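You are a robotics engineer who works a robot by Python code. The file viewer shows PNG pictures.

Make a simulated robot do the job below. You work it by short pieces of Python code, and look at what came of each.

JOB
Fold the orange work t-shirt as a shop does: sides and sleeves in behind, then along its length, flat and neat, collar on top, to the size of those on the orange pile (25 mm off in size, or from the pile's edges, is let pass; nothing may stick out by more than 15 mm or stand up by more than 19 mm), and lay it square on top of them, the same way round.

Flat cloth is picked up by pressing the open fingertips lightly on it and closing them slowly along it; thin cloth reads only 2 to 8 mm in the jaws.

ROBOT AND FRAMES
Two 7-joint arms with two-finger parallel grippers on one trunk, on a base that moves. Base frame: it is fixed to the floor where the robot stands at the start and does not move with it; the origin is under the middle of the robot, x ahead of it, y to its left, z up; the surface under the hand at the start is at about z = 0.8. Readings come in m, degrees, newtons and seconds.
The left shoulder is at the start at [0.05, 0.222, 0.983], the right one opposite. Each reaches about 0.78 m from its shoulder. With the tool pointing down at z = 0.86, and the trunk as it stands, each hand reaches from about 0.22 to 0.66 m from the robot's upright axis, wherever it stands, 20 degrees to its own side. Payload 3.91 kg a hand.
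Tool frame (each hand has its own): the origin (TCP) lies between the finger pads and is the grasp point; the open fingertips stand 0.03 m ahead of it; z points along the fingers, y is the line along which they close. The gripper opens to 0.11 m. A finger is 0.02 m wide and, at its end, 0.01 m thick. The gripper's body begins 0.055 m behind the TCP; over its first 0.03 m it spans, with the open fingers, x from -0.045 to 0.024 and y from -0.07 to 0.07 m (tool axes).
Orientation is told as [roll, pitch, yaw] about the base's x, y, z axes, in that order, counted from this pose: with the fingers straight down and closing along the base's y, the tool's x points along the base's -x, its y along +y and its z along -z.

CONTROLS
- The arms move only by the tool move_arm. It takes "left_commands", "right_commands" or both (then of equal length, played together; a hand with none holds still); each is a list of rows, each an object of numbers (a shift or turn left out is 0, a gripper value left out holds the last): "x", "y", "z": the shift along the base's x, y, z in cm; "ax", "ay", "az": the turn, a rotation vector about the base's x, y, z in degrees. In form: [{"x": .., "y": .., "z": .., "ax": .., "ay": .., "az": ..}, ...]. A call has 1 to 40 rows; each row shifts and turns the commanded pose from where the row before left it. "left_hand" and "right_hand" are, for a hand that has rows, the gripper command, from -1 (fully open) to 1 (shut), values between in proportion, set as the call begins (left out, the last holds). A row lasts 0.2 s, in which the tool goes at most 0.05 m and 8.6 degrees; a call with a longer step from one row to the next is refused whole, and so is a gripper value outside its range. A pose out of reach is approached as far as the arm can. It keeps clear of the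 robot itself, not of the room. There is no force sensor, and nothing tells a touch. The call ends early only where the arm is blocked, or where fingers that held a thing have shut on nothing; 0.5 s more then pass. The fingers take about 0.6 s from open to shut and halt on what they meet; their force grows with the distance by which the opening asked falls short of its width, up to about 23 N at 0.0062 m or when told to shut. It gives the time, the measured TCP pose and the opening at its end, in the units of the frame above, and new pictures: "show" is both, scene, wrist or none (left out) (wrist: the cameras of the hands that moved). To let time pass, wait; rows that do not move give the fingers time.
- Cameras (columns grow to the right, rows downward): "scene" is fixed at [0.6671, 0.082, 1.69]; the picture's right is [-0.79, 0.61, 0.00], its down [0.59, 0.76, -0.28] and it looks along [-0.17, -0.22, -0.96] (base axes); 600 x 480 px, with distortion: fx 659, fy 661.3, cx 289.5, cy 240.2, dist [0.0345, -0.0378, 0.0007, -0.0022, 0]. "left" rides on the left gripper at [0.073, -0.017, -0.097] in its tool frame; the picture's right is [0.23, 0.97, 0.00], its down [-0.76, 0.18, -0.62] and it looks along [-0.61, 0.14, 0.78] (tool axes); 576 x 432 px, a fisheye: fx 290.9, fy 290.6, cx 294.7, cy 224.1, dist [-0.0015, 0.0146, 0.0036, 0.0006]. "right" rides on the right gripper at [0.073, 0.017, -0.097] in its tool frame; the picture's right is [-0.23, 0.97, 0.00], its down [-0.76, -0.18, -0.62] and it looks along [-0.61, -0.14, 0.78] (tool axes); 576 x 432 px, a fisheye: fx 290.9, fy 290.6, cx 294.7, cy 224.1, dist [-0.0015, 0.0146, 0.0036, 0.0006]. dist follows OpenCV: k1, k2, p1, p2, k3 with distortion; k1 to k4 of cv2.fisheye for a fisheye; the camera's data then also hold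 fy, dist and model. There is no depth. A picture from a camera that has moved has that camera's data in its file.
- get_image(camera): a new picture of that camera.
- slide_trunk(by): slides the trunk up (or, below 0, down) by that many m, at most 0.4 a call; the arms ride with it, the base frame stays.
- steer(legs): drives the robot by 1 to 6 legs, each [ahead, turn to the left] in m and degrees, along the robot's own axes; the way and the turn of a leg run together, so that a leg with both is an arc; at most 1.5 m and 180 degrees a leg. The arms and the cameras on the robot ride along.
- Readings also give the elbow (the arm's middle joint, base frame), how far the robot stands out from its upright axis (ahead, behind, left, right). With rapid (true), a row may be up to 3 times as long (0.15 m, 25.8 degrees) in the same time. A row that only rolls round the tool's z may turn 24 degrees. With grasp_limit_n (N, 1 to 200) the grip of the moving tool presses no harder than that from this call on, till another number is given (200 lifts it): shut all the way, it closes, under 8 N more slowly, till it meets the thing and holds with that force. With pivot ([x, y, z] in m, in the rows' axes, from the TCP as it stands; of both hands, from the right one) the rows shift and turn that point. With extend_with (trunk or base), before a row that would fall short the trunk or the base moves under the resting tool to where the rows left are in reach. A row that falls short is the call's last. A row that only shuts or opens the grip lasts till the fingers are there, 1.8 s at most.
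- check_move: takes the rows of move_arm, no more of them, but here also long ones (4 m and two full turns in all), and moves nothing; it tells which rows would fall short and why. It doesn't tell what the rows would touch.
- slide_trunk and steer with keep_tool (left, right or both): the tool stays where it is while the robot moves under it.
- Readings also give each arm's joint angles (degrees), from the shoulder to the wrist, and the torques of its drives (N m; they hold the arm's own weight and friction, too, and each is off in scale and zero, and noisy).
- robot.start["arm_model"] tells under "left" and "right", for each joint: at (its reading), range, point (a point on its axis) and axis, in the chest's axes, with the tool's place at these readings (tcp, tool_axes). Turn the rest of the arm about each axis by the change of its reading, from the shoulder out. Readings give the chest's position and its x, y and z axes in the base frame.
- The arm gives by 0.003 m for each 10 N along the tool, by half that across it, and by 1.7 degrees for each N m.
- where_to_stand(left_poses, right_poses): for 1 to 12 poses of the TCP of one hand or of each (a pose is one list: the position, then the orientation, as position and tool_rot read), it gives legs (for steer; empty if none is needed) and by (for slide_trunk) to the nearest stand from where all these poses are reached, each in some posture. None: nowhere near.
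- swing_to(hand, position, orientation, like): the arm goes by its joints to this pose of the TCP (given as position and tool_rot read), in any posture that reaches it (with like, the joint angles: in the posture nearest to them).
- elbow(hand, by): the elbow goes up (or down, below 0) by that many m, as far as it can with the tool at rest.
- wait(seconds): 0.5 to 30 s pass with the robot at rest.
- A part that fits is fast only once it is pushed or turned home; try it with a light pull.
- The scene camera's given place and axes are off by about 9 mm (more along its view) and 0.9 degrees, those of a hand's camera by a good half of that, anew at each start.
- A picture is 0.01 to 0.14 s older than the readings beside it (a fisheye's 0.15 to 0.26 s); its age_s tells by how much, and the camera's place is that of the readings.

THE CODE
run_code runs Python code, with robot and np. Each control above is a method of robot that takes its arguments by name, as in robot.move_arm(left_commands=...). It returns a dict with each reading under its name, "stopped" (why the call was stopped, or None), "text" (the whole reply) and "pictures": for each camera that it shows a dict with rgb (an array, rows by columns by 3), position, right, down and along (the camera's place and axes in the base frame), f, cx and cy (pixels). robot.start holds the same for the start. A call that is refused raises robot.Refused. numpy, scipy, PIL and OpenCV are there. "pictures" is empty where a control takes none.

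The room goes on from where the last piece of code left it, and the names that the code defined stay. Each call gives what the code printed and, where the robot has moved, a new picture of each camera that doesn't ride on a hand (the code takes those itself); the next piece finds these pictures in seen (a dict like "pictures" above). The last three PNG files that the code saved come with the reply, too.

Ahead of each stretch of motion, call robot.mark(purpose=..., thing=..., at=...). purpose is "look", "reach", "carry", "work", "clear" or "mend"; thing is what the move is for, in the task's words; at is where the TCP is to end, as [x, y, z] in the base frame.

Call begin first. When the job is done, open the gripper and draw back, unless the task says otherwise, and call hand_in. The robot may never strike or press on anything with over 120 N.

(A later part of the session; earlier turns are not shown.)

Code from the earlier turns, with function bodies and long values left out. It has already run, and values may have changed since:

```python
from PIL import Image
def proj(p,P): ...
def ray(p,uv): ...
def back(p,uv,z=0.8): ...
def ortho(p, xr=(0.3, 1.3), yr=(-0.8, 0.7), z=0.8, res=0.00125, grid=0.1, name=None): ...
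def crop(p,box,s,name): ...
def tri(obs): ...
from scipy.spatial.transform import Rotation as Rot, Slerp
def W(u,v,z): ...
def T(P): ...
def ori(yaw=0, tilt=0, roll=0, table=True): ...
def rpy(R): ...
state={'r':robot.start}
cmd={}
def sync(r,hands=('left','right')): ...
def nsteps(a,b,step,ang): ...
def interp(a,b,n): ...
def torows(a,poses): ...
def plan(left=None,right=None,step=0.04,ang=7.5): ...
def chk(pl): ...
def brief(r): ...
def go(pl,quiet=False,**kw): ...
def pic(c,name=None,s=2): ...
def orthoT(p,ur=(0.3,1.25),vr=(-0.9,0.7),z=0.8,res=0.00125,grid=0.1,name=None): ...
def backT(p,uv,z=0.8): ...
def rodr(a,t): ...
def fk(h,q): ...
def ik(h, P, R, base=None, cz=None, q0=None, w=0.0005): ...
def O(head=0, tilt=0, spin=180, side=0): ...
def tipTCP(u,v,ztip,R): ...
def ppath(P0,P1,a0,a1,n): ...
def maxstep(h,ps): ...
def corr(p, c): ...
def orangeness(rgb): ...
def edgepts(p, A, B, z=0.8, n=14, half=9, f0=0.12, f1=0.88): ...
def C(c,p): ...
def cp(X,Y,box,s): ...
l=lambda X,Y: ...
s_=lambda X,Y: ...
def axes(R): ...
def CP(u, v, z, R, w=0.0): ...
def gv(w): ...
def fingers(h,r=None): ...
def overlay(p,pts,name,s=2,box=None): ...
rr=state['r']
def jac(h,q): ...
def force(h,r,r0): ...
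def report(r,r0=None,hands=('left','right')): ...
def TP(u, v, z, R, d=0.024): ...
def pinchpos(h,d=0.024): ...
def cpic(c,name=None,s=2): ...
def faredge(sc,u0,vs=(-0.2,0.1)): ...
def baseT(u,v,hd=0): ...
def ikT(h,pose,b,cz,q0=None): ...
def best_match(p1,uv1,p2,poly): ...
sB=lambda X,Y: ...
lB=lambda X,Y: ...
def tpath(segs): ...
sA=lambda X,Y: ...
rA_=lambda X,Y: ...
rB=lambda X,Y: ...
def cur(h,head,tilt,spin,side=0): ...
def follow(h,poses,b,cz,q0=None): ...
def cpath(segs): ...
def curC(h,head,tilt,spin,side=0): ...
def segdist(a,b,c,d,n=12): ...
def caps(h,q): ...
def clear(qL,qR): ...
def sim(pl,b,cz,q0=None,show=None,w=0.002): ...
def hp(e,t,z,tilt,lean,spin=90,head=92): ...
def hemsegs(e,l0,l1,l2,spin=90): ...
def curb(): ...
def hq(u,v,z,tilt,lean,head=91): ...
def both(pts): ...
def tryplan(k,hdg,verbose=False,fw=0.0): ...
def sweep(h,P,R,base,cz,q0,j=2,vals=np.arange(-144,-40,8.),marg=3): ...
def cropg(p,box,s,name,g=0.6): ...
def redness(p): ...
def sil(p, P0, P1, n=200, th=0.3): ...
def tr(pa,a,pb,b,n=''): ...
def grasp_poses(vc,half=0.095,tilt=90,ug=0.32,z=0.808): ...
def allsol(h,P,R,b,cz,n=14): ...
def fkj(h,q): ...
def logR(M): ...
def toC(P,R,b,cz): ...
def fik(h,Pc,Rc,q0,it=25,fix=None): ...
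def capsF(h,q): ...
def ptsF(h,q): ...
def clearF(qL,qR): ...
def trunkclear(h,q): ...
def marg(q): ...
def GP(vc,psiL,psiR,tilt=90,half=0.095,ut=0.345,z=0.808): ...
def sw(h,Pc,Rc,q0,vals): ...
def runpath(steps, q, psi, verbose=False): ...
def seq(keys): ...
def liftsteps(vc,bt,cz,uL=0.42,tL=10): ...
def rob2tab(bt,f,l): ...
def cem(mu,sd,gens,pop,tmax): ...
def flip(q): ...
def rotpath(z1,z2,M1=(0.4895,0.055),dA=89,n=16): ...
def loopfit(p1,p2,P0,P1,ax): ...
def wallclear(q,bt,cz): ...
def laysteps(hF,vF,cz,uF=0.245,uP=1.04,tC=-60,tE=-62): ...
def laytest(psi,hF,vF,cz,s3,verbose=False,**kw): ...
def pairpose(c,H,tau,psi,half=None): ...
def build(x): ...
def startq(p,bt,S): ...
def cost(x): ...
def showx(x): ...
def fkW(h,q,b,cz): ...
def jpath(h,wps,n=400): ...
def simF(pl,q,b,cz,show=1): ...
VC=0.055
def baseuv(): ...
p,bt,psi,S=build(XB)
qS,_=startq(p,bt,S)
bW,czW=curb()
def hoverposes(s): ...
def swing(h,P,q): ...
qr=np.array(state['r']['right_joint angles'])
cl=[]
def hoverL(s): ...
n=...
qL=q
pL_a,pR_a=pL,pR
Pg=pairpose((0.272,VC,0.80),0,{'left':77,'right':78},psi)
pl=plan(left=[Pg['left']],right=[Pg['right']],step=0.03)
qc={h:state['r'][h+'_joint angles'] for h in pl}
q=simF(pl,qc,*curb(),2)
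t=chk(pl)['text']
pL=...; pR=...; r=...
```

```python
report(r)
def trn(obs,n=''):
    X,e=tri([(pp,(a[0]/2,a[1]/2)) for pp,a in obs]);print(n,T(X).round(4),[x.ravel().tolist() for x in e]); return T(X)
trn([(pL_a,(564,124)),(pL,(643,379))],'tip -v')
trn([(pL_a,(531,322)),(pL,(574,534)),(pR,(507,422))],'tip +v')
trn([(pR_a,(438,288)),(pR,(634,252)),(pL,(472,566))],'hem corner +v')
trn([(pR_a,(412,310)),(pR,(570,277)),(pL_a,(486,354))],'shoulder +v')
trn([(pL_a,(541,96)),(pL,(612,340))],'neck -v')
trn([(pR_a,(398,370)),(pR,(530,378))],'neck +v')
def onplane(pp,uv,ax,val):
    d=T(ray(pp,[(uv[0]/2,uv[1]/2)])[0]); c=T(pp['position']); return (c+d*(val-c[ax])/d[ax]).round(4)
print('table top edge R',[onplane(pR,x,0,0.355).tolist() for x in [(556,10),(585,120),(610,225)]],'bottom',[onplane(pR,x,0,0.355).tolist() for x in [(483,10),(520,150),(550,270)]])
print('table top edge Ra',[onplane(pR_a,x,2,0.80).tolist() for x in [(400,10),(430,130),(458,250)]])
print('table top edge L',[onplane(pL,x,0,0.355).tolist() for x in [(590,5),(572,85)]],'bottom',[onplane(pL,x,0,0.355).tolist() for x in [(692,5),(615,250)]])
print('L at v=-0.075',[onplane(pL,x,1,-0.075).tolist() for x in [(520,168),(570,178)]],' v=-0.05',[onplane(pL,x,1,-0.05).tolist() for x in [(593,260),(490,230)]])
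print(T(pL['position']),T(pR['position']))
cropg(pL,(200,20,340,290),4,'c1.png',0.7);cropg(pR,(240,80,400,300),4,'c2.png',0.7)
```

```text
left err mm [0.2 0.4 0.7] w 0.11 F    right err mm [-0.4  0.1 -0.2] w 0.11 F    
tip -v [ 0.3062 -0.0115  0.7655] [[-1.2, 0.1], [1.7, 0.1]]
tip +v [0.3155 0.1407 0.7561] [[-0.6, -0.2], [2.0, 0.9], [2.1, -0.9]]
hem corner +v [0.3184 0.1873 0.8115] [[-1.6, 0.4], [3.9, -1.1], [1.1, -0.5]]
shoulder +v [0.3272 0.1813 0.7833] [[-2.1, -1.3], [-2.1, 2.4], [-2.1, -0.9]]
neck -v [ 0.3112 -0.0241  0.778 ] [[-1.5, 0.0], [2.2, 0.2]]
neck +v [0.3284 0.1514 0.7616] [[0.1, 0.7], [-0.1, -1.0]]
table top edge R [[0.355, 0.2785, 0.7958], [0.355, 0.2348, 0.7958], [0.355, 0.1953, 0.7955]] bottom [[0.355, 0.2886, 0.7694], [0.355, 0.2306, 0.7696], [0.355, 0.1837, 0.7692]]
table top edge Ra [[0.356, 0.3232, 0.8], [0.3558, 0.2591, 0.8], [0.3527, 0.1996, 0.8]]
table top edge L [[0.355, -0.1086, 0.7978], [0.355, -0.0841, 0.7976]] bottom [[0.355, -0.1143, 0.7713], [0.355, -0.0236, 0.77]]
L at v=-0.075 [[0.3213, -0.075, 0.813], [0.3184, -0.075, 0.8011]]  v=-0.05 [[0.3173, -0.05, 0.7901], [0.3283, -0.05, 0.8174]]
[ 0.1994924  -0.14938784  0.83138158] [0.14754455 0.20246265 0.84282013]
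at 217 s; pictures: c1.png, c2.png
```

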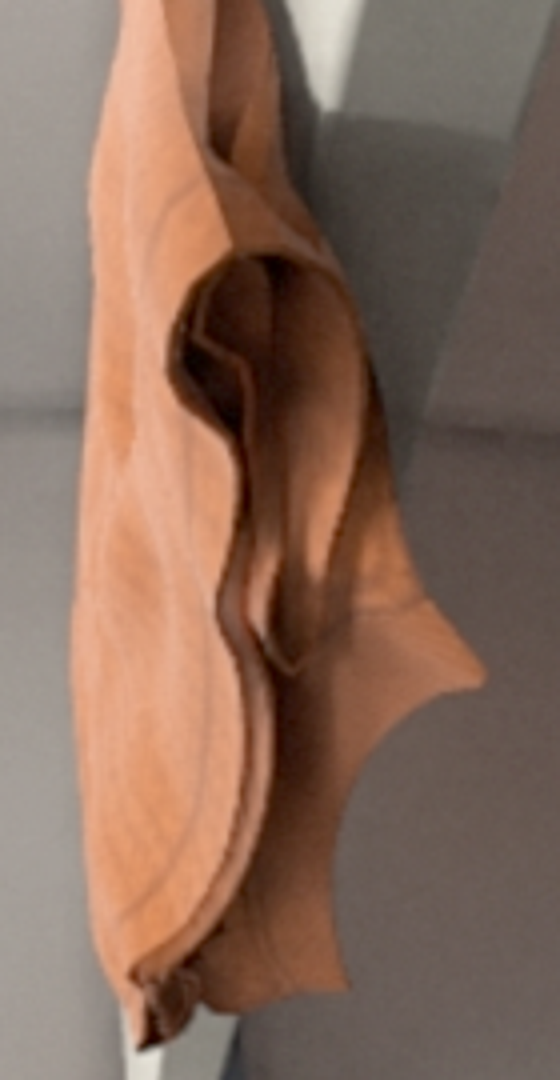

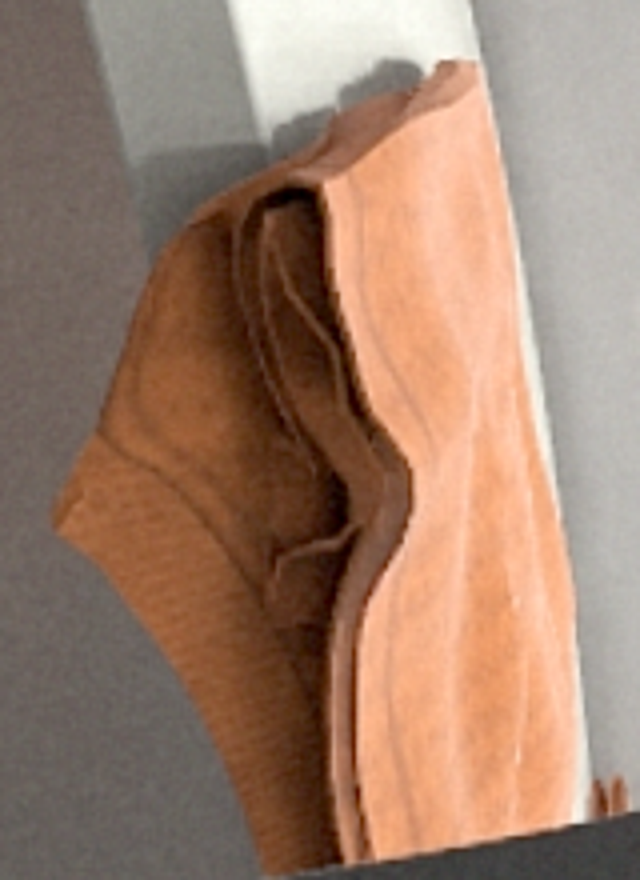

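```python
pS=cpic('scene')
from PIL import ImageDraw
im=Image.fromarray(pS['rgb']).crop((400,100,600,340)).resize((1000,1200),Image.BICUBIC); dr=ImageDraw.Draw(im)
for h in ('left','right'):
    P=np.array(r[h+'_position']); A_=axes(Rot.from_euler('xyz',r[h+'_tool_rot'],degrees=True))
    for sy in (-1,1):
        for sx in (-1,1):
            uv=np.ravel(proj(pS,P+0.03*A_[:,2]+sy*0.06*A_[:,1]+sx*0.01*A_[:,0])); x,y=(uv[0]+.5-400)*5,(uv[1]+.5-100)*5; dr.ellipse((x-3,y-3,x+3,y+3),fill='cyan')
for v in np.arange(-0.14,0.3,0.02):
    uv=np.ravel(proj(pS,W(0.355,v,0.80))); x,y=(uv[0]+.5-400)*5,(uv[1]+.5-100)*5; dr.ellipse((x-2,y-2,x+2,y+2),fill='lime')
im.save('c1.png')
VG={'left':-0.040,'right':0.160}; TG={'left':77,'right':78}; SP={'left':90,'right':270}
def LT(h,u,z,w=0.11,tau=None,dv=0):
    R=O(0,TG[h] if tau is None else tau,SP[h],psi[h]); A_=axes(R); d=A_[:,1]*(-np.sign(A_[2,1]))
    v=VG[h]+dv+(u-0.335)*np.tan(np.radians(psi[h]))
    return (W(u,v,z)-0.03*A_[:,2]-w/2*d,R)
RP=[(0.305,0.741),(0.342,0.740),(0.378,0.740),(0.375,0.752),(0.360,0.757),(0.348,0.764),(0.341,0.778),(0.336,0.794),(0.334,0.808)]
LP=[(0.295,0.746),(0.320,0.750),(0.344,0.753),(0.346,0.758),(0.346,0.764),(0.346,0.772),(0.345,0.783),(0.343,0.796),(0.342,0.808)]
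pl={'right':[LT('right',*x) for x in RP],'left':[LT('left',*x) for x in LP]}
q=simF(pl,{h:r[h+'_joint angles'] for h in pl},*curb())
print(chk(pl)['text'])
```

```text
0 L [17, 4, -75, 84, -38, -12, 143] R [63, -5, -129, 41, 39, -102, -126] {'right': 0, 'left': 0} {'right': [0.29, 0.14, 0.8], 'left': [0.28, -0.06, 0.81]} {'right': 0.733, 'left': 0.741} (0.038, 'body', 'fore') 0.04
1 L [19, 0, -76, 79, -37, -12, 143] R [64, -1, -130, 41, 38, -99, -127] {'right': 0, 'left': 0} {'right': [0.33, 0.15, 0.8], 'left': [0.3, -0.06, 0.81]} {'right': 0.732, 'left': 0.745} (0.033, 'body', 'fore') 0.05
2 L [21, -4, -75, 73, -37, -11, 144] R [65, 1, -131, 40, 38, -95, -128] {'right': 0, 'left': 0} {'right': [0.36, 0.16, 0.8], 'left': [0.33, -0.05, 0.81]} {'right': 0.732, 'left': 0.748} (0.029, 'body', 'fore') 0.05
3 L [22, -4, -76, 73, -36, -12, 144] R [67, 2, -130, 45, 38, -97, -127] {'right': 0, 'left': 0} {'right': [0.36, 0.16, 0.81], 'left': [0.33, -0.05, 0.82]} {'right': 0.744, 'left': 0.752} (0.035, 'body', 'fore') 0.05
4 L [23, -4, -77, 75, -34, -13, 144] R [68, 2, -130, 47, 38, -99, -127] {'right': 0, 'left': 0} {'right': [0.34, 0.16, 0.82], 'left': [0.33, -0.05, 0.82]} {'right': 0.749, 'left': 0.759} (0.035, 'body', 'fore') 0.05
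5 L [25, -3, -78, 76, -33, -15, 144] R [69, 1, -129, 49, 39, -102, -126] {'right': 0, 'left': 0} {'right': [0.33, 0.16, 0.82], 'left': [0.33, -0.05, 0.83]} {'right': 0.756, 'left': 0.767} (0.035, 'body', 'fore') 0.06
6 L [26, -3, -80, 79, -30, -18, 144] R [71, 2, -129, 53, 39, -104, -126] {'right': 0, 'left': 0} {'right': [0.32, 0.15, 0.84], 'left': [0.33, -0.05, 0.84]} {'right': 0.77, 'left': 0.778} (0.036, 'body', 'fore') 0.06
7 L [28, -2, -81, 82, -27, -21, 143] R [74, 3, -128, 58, 40, -106, -126] {'right': 0, 'left': 0} {'right': [0.32, 0.15, 0.85], 'left': [0.33, -0.05, 0.86]} {'right': 0.786, 'left': 0.791} (0.037, 'body', 'fore') 0.07
8 L [30, -1, -82, 85, -25, -23, 143] R [76, 4, -128, 61, 41, -108, -126] {'right': 0, 'left': 0} {'right': [0.32, 0.15, 0.87], 'left': [0.33, -0.05, 0.87]} {'right': 0.8, 'left': 0.803} (0.038, 'body', 'fore') 0.07
9 rows: every row is in reach
every row is in reach
at 217 s; pictures: scene, c1.png
```

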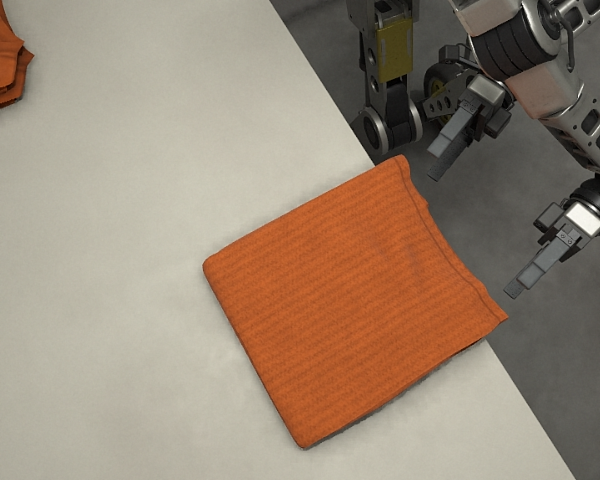

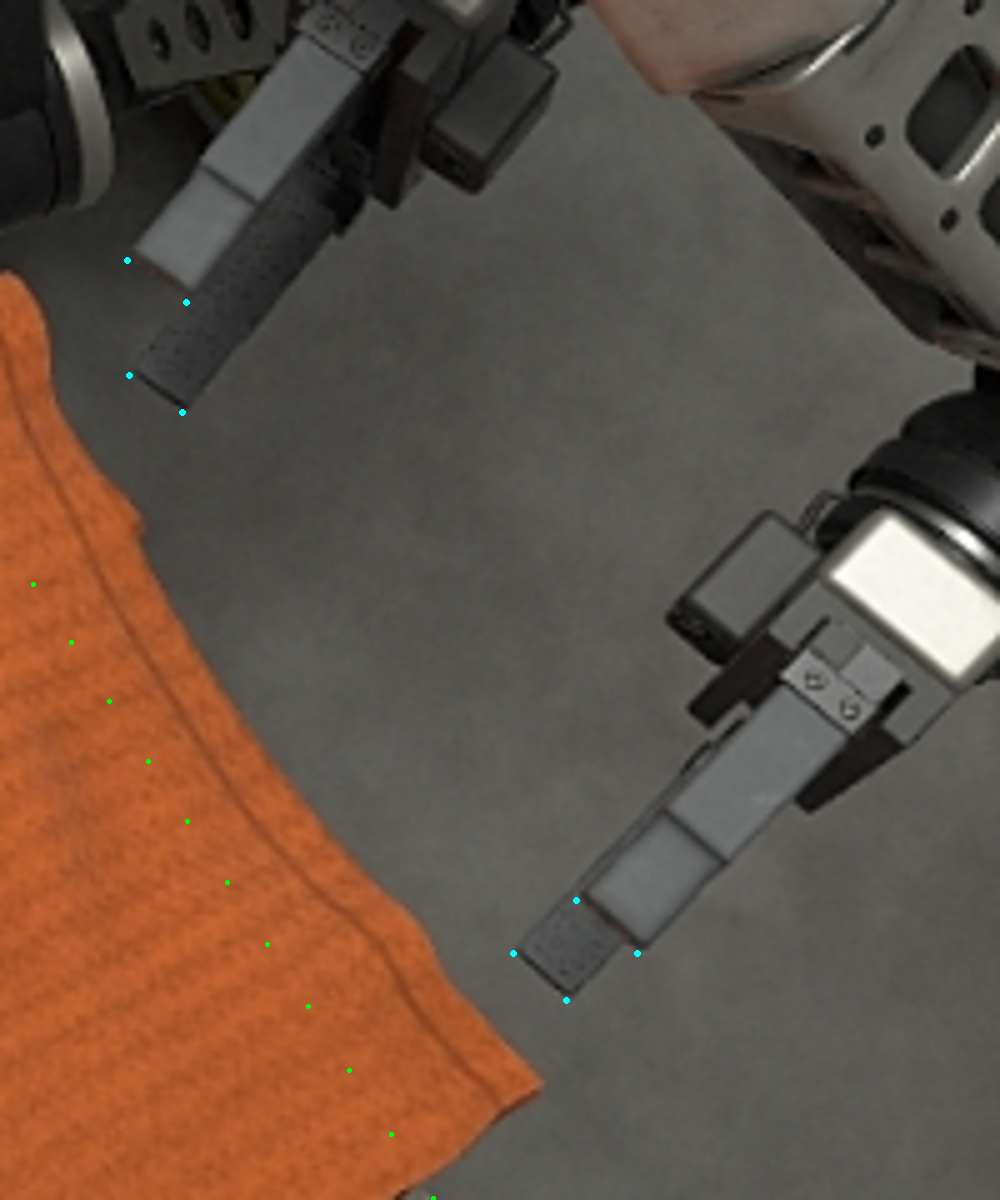

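```python
import inspect
from PIL import Image
def snap(cam,name,sc=2):
    p=robot.get_image(camera=cam)['pictures'][cam]
    im=Image.fromarray(p['rgb']); im=im.resize((im.width*sc,im.height*sc),Image.LANCZOS); im.save(name); return p
ps=snap('scene','s.png'); pL=snap('left','l.png'); pR=snap('right','r.png')
r=chk(pl)
for h in pl:
    print(h,[T(p[0]).round(3).tolist() for p in pl[h]])
    print(T(cmd[h][0]).round(3))
```

```text
9 rows: every row is in reach
right [[0.288, 0.144, 0.801], [0.325, 0.154, 0.8], [0.361, 0.164, 0.8], [0.358, 0.163, 0.812], [0.343, 0.159, 0.817], [0.331, 0.156, 0.824], [0.324, 0.154, 0.838], [0.319, 0.153, 0.854], [0.317, 0.152, 0.868]]
[0.255 0.155 0.804]
left [[0.28, -0.065, 0.806], [0.305, -0.056, 0.81], [0.329, -0.047, 0.813], [0.331, -0.046, 0.818], [0.331, -0.046, 0.824], [0.331, -0.046, 0.832], [0.33, -0.047, 0.843], [0.328, -0.047, 0.856], [0.327, -0.048, 0.868]]
[ 0.256 -0.056  0.804]
at 217 s; pictures: scene, s.png, l.png, r.png
```

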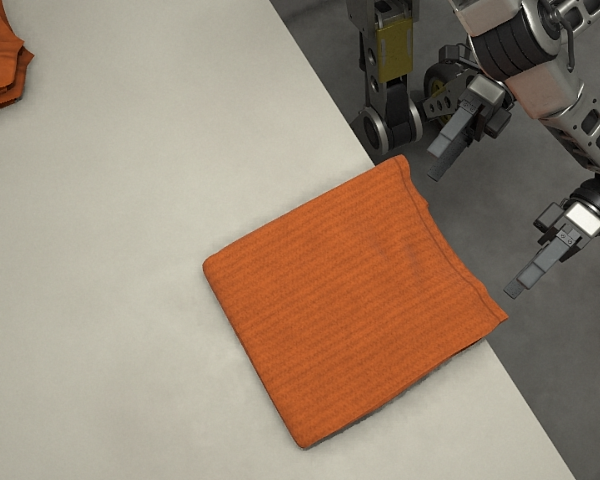

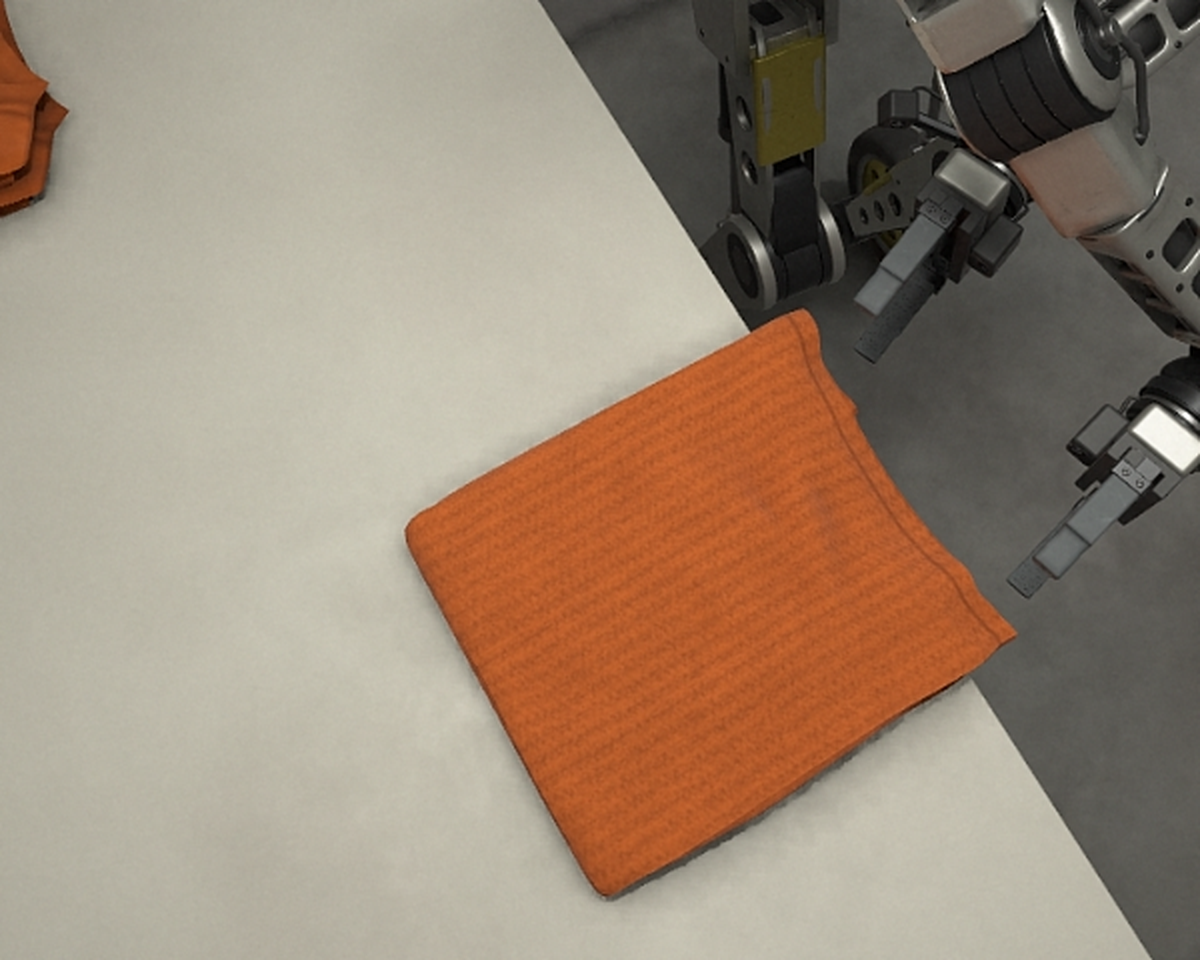

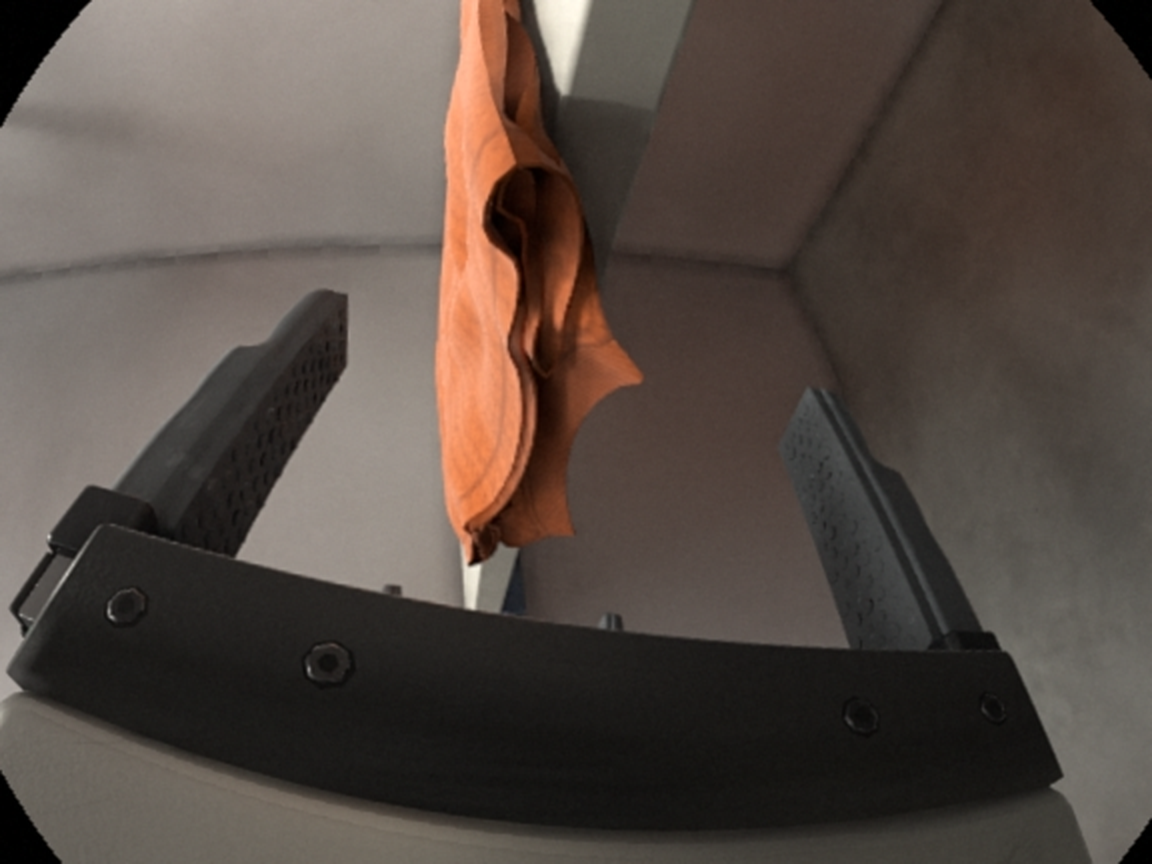

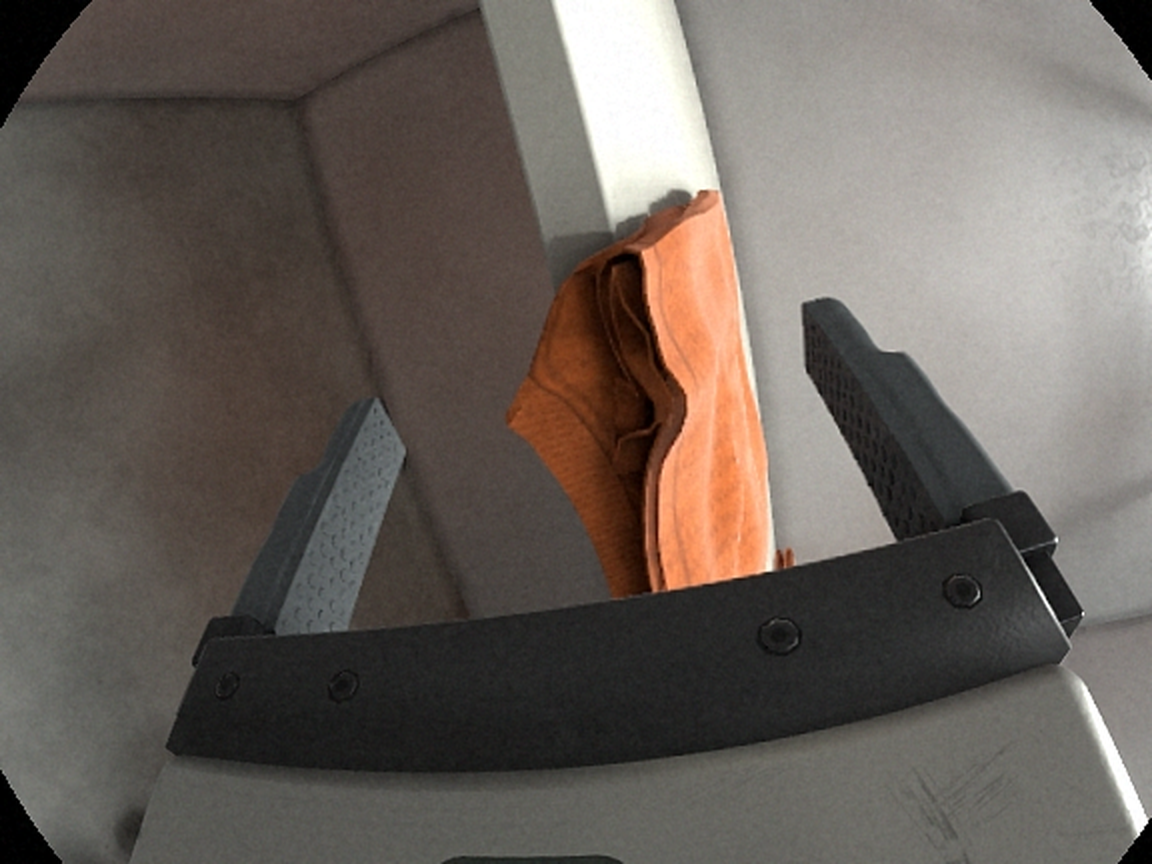

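```python
pl=plan(left=[LT('left',*x) for x in LP],right=[LT('right',*x) for x in RP],step=[0.04,0.04,0.04,0.02,0.009,0.008,0.009,0.02,0.02])
print(len(pl['left']))
robot.mark(purpose='reach',thing='orange work t-shirt (collar end)',at=list(map(float,pl['right'][-1][0])))
r=go(pl)
report(r)
ps=snap('scene','s.png'); pL=snap('left','l.png'); pR=snap('right','r.png')
```

```text
12
t 220.2 stopped None base [-0.0196, -0.3543, 74.6] chest z 1.1747
  left uvz [ 0.3264 -0.0474  0.8683] rot [-77.2, -4.6, 100.8] w 0.11 q [31.4, -1.5, -83.5, 85.7, -23.6, -24.1, 142.1] tq [5.58, -8.19, 3.75, 7.25, -0.26, 0.73, -0.03]
  right uvz [0.3164 0.1518 0.8678] rot [78.7, 3.1, -83.7] w 0.11 q [74.1, 6.0, -123.5, 62.0, 35.9, -110.8, -128.2] tq [13.85, -0.48, 4.05, -1.74, -0.63, -0.83, -0.01]
left err mm [-0.5  0.3  0.4] w 0.11 F    right err mm [-0.7 -0.2 -0. ] w 0.11 F
at 220 s; pictures: scene, s.png, l.png, r.png
```

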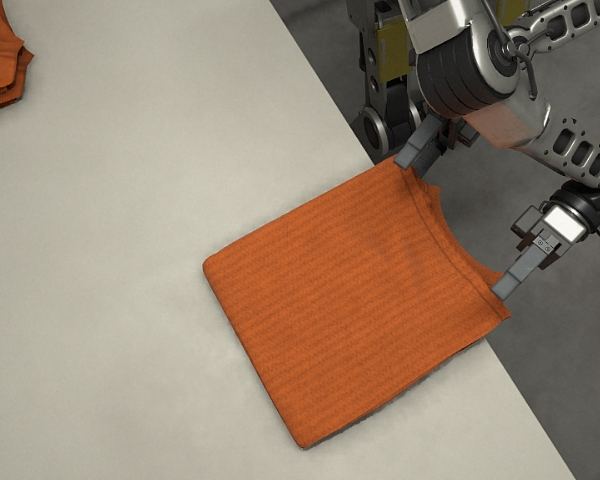

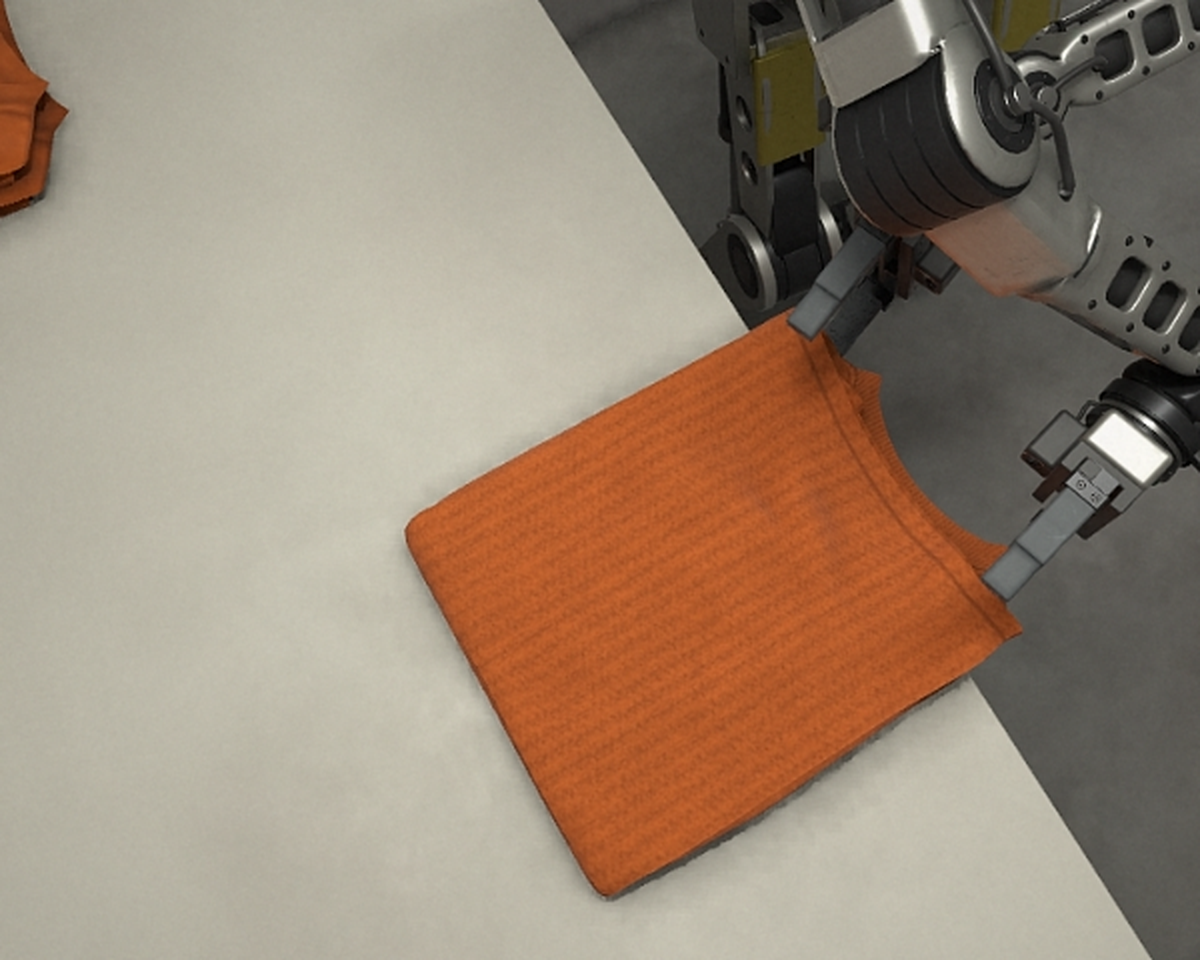

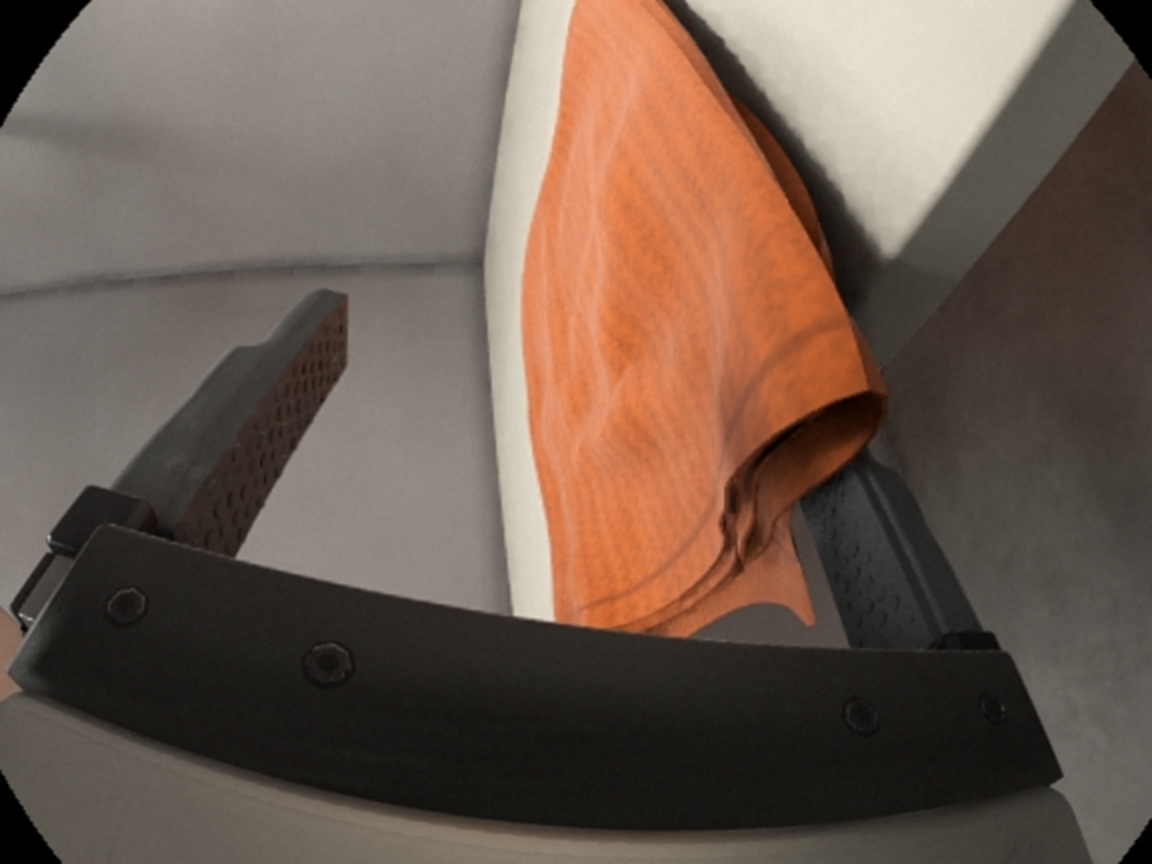

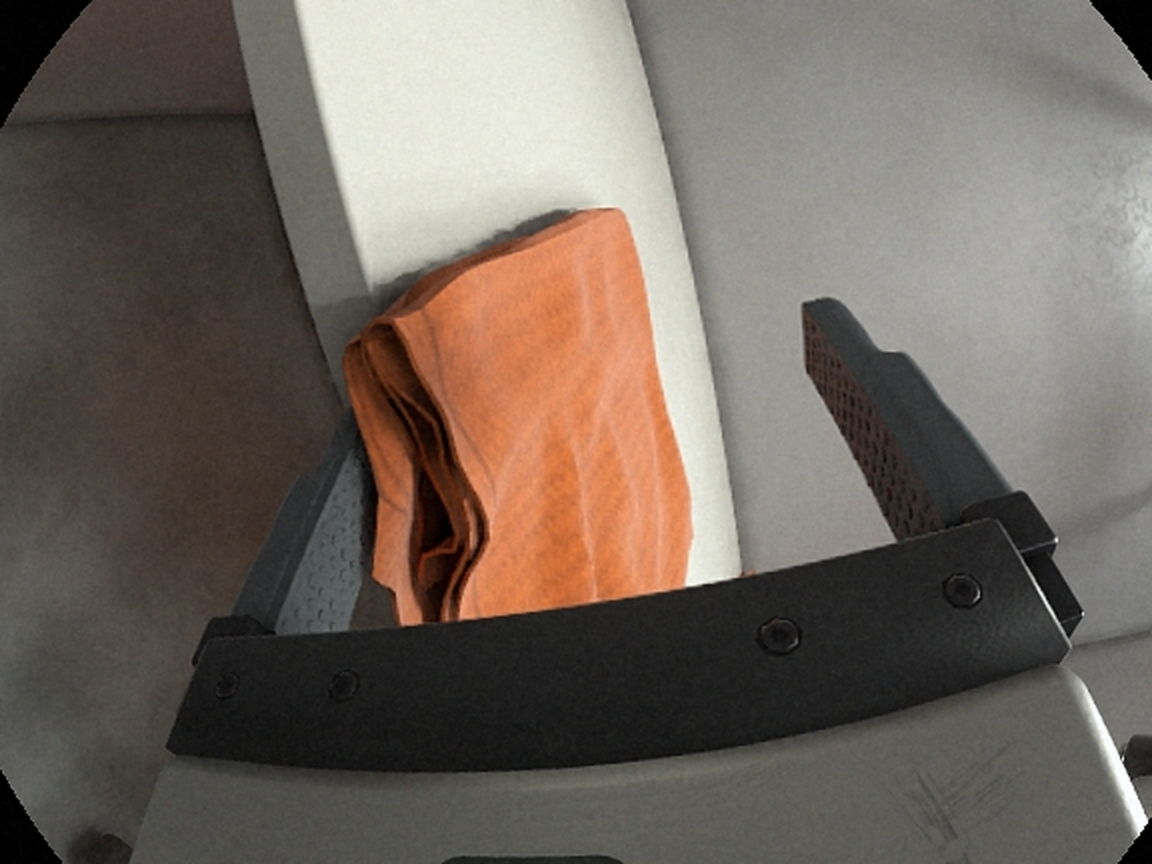

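```python
ps=cpic('scene'); pL=cpic('left'); pR=cpic('right')
orthoT(ps,(0.26,0.42),(-0.12,0.24),0.825,0.0004,0.02,'o.png')
```

```text
at 220 s; pictures: o.png
```

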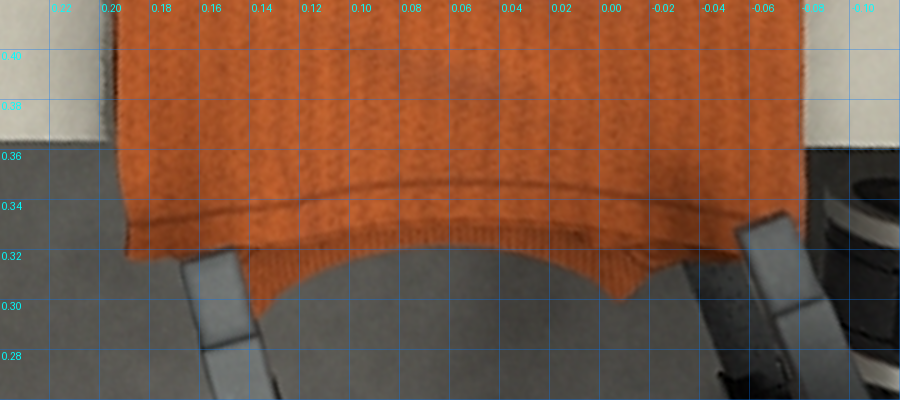

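```python
pl=plan(left=[LT('left',0.354,0.828,w=0.04,dv=-0.003)],right=[LT('right',0.353,0.828,w=0.04,dv=-0.003)],step=0.008)
chk(pl)
r=go(pl,left_hand=gv(0.04),right_hand=gv(0.04))
report(r)
ps=cpic('scene','s.png'); pL=cpic('left','l.png'); pR=cpic('right','r.png')
```

```text
3 rows: every row is in reach
t 221.4 stopped None base [-0.0196, -0.3543, 74.6] chest z 1.1747
  left uvz [ 0.3315 -0.0457  0.8537] rot [-77.5, -4.8, 100.8] w 0.0705 q [28.9, -3.0, -81.8, 81.5, -26.9, -20.6, 142.2] tq [5.02, -8.1, 3.55, 8.07, -0.19, 0.71, -0.14]
  right uvz [0.3292 0.1542 0.8536] rot [78.7, 3.1, -83.9] w 0.0702 q [72.4, 6.2, -124.2, 58.9, 35.1, -108.2, -128.3] tq [13.55, -0.52, 3.8, -1.63, -0.69, -0.77, 0.03]
left err mm [ 0.4  0.6 -0.1] w 0.0705 F    right err mm [0.4 0.1 0. ] w 0.0702 F
at 222 s; pictures: scene, s.png, l.png, r.png
```

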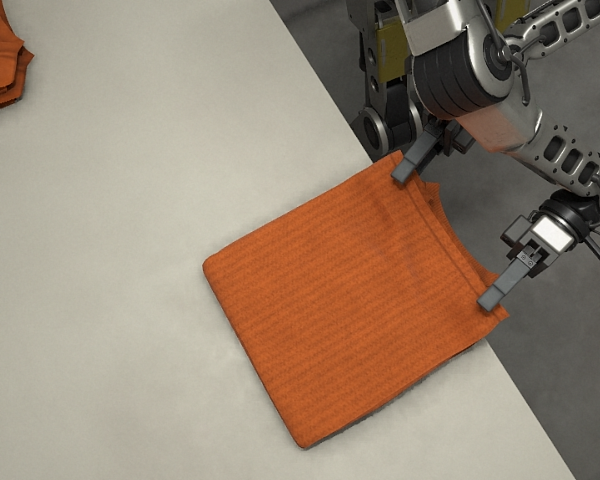

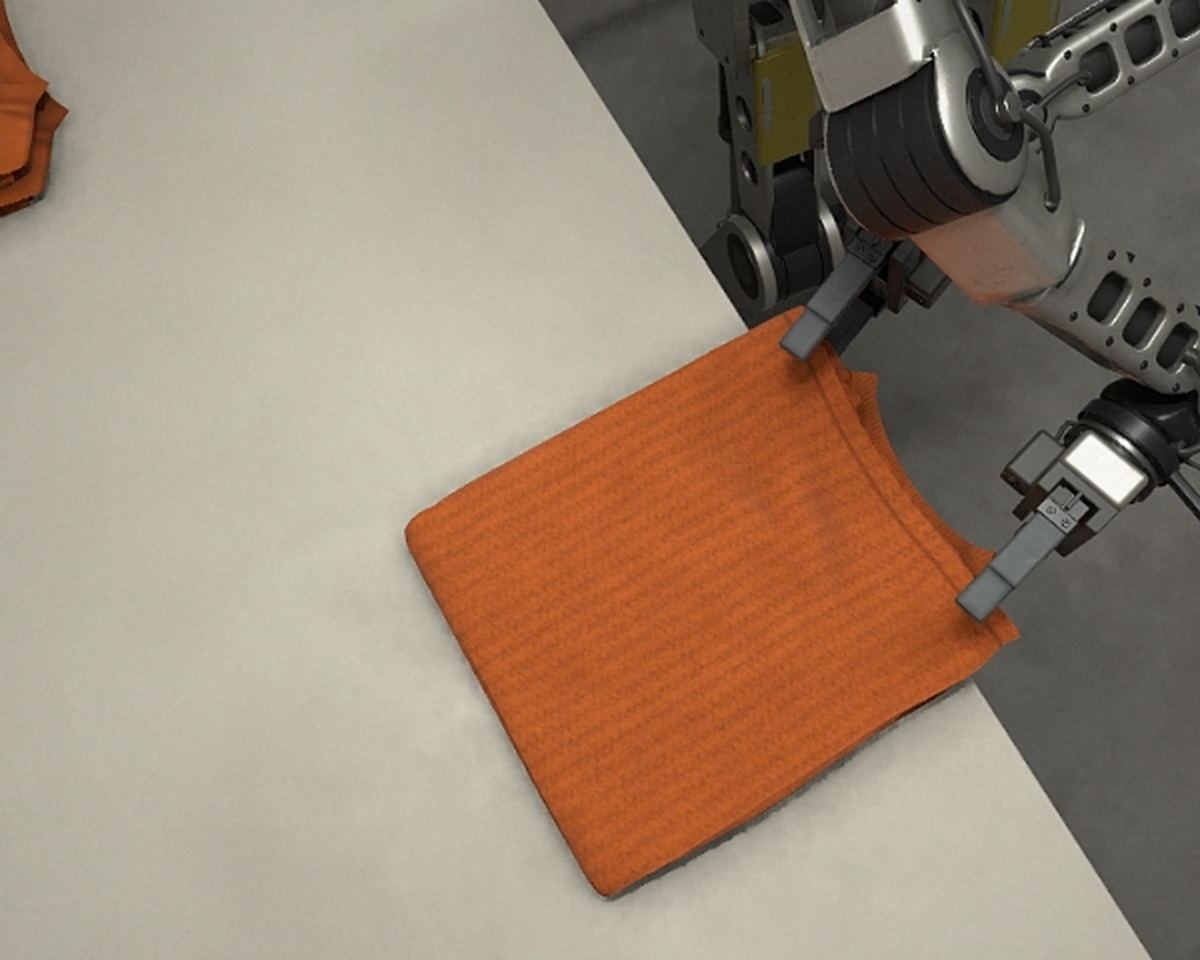

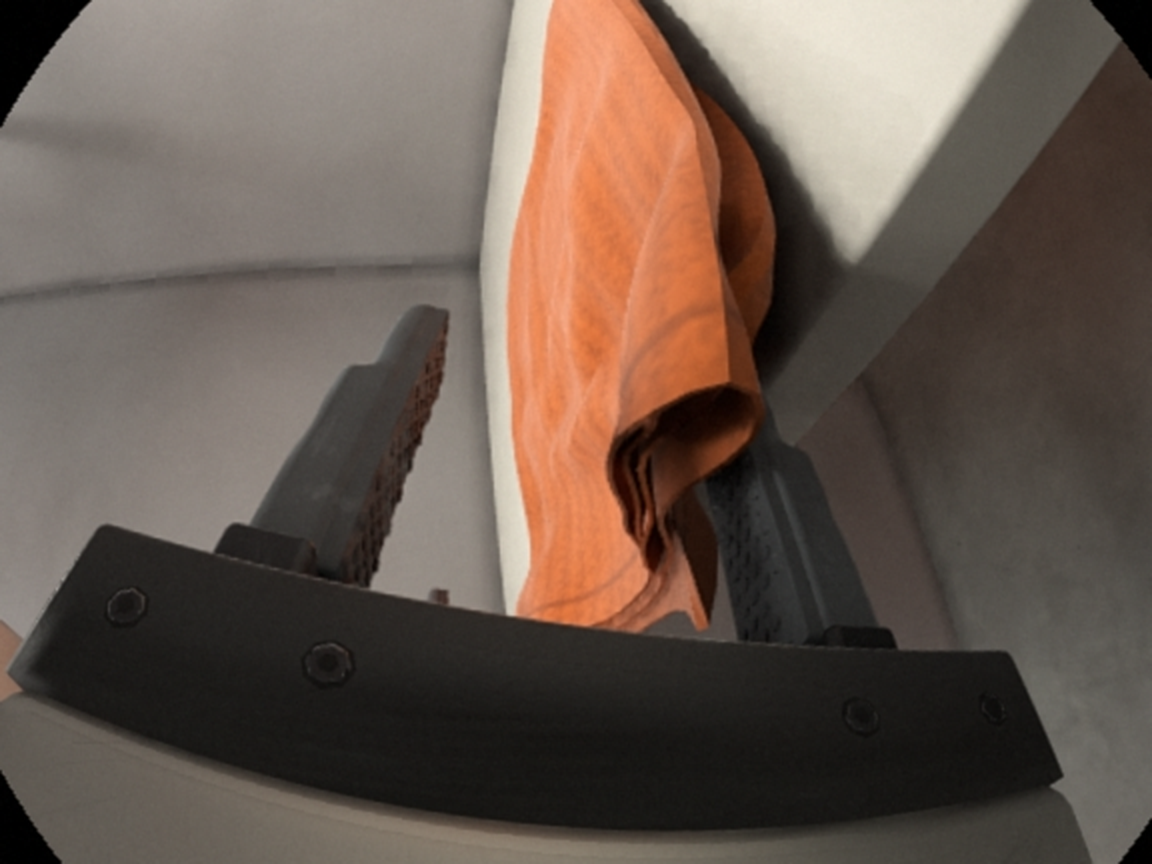

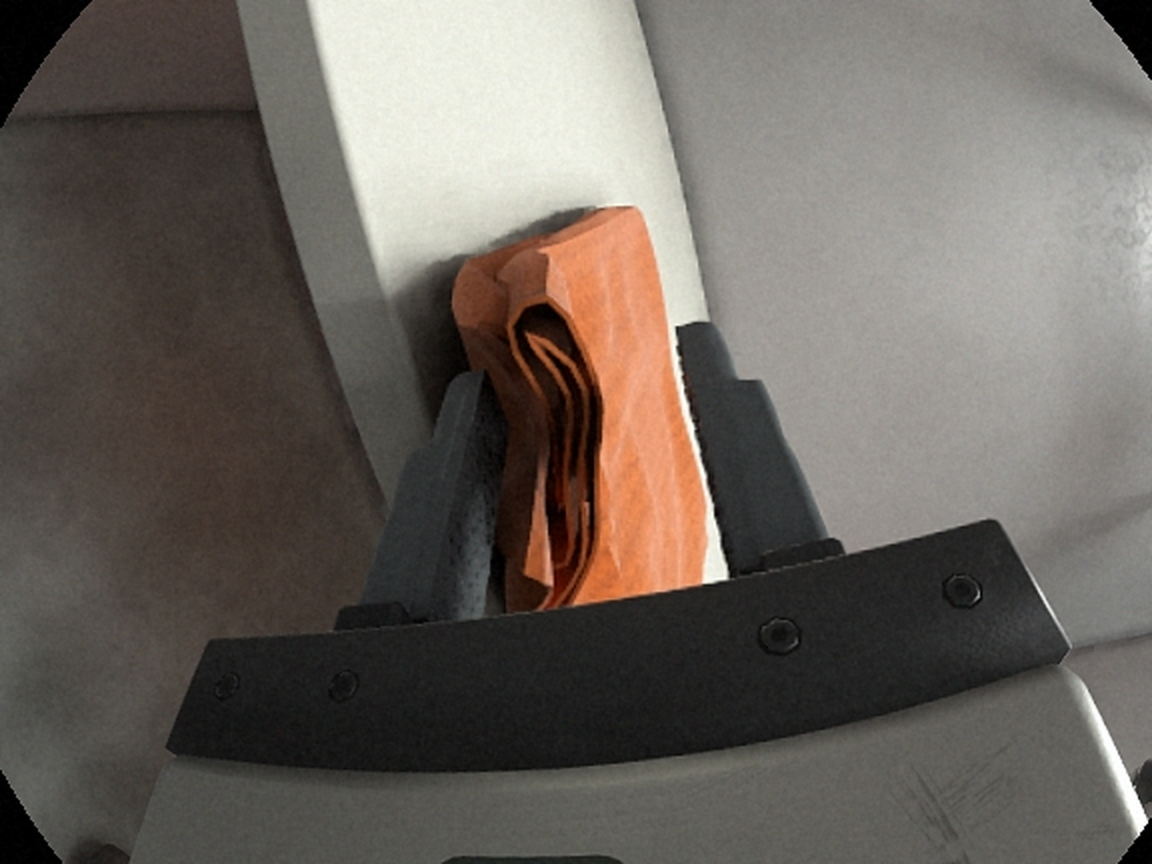

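```python
rr=robot.get_image(camera='scene'); print(rr['left_width'],rr['right_width'])
ps=cpic('scene'); pL=cpic('left','l.png'); pR=cpic('right','r.png')
orthoT(ps,(0.26,0.42),(-0.12,0.24),0.84,0.0004,0.02,'o.png')
```

```text
Traceback (most recent call last):
  File "code159", line 1, in <module>
    rr=robot.get_image(camera='scene'); print(rr['left_width'],rr['right_width'])
                                              ~~^^^^^^^^^^^^^^
KeyError: 'left_width'
at 223 s; pictures: none, as the robot has not moved
```

```python
print(robot.get_image(camera='scene').keys())
ps=cpic('scene'); pL=cpic('left','l.png'); pR=cpic('right','r.png')
orthoT(ps,(0.26,0.42),(-0.12,0.24),0.84,0.0004,0.02,'o.png')
```

```text
dict_keys(['stopped', 'text', 'taken', 'pictures'])
at 223 s; pictures: l.png, r.png, o.png
```

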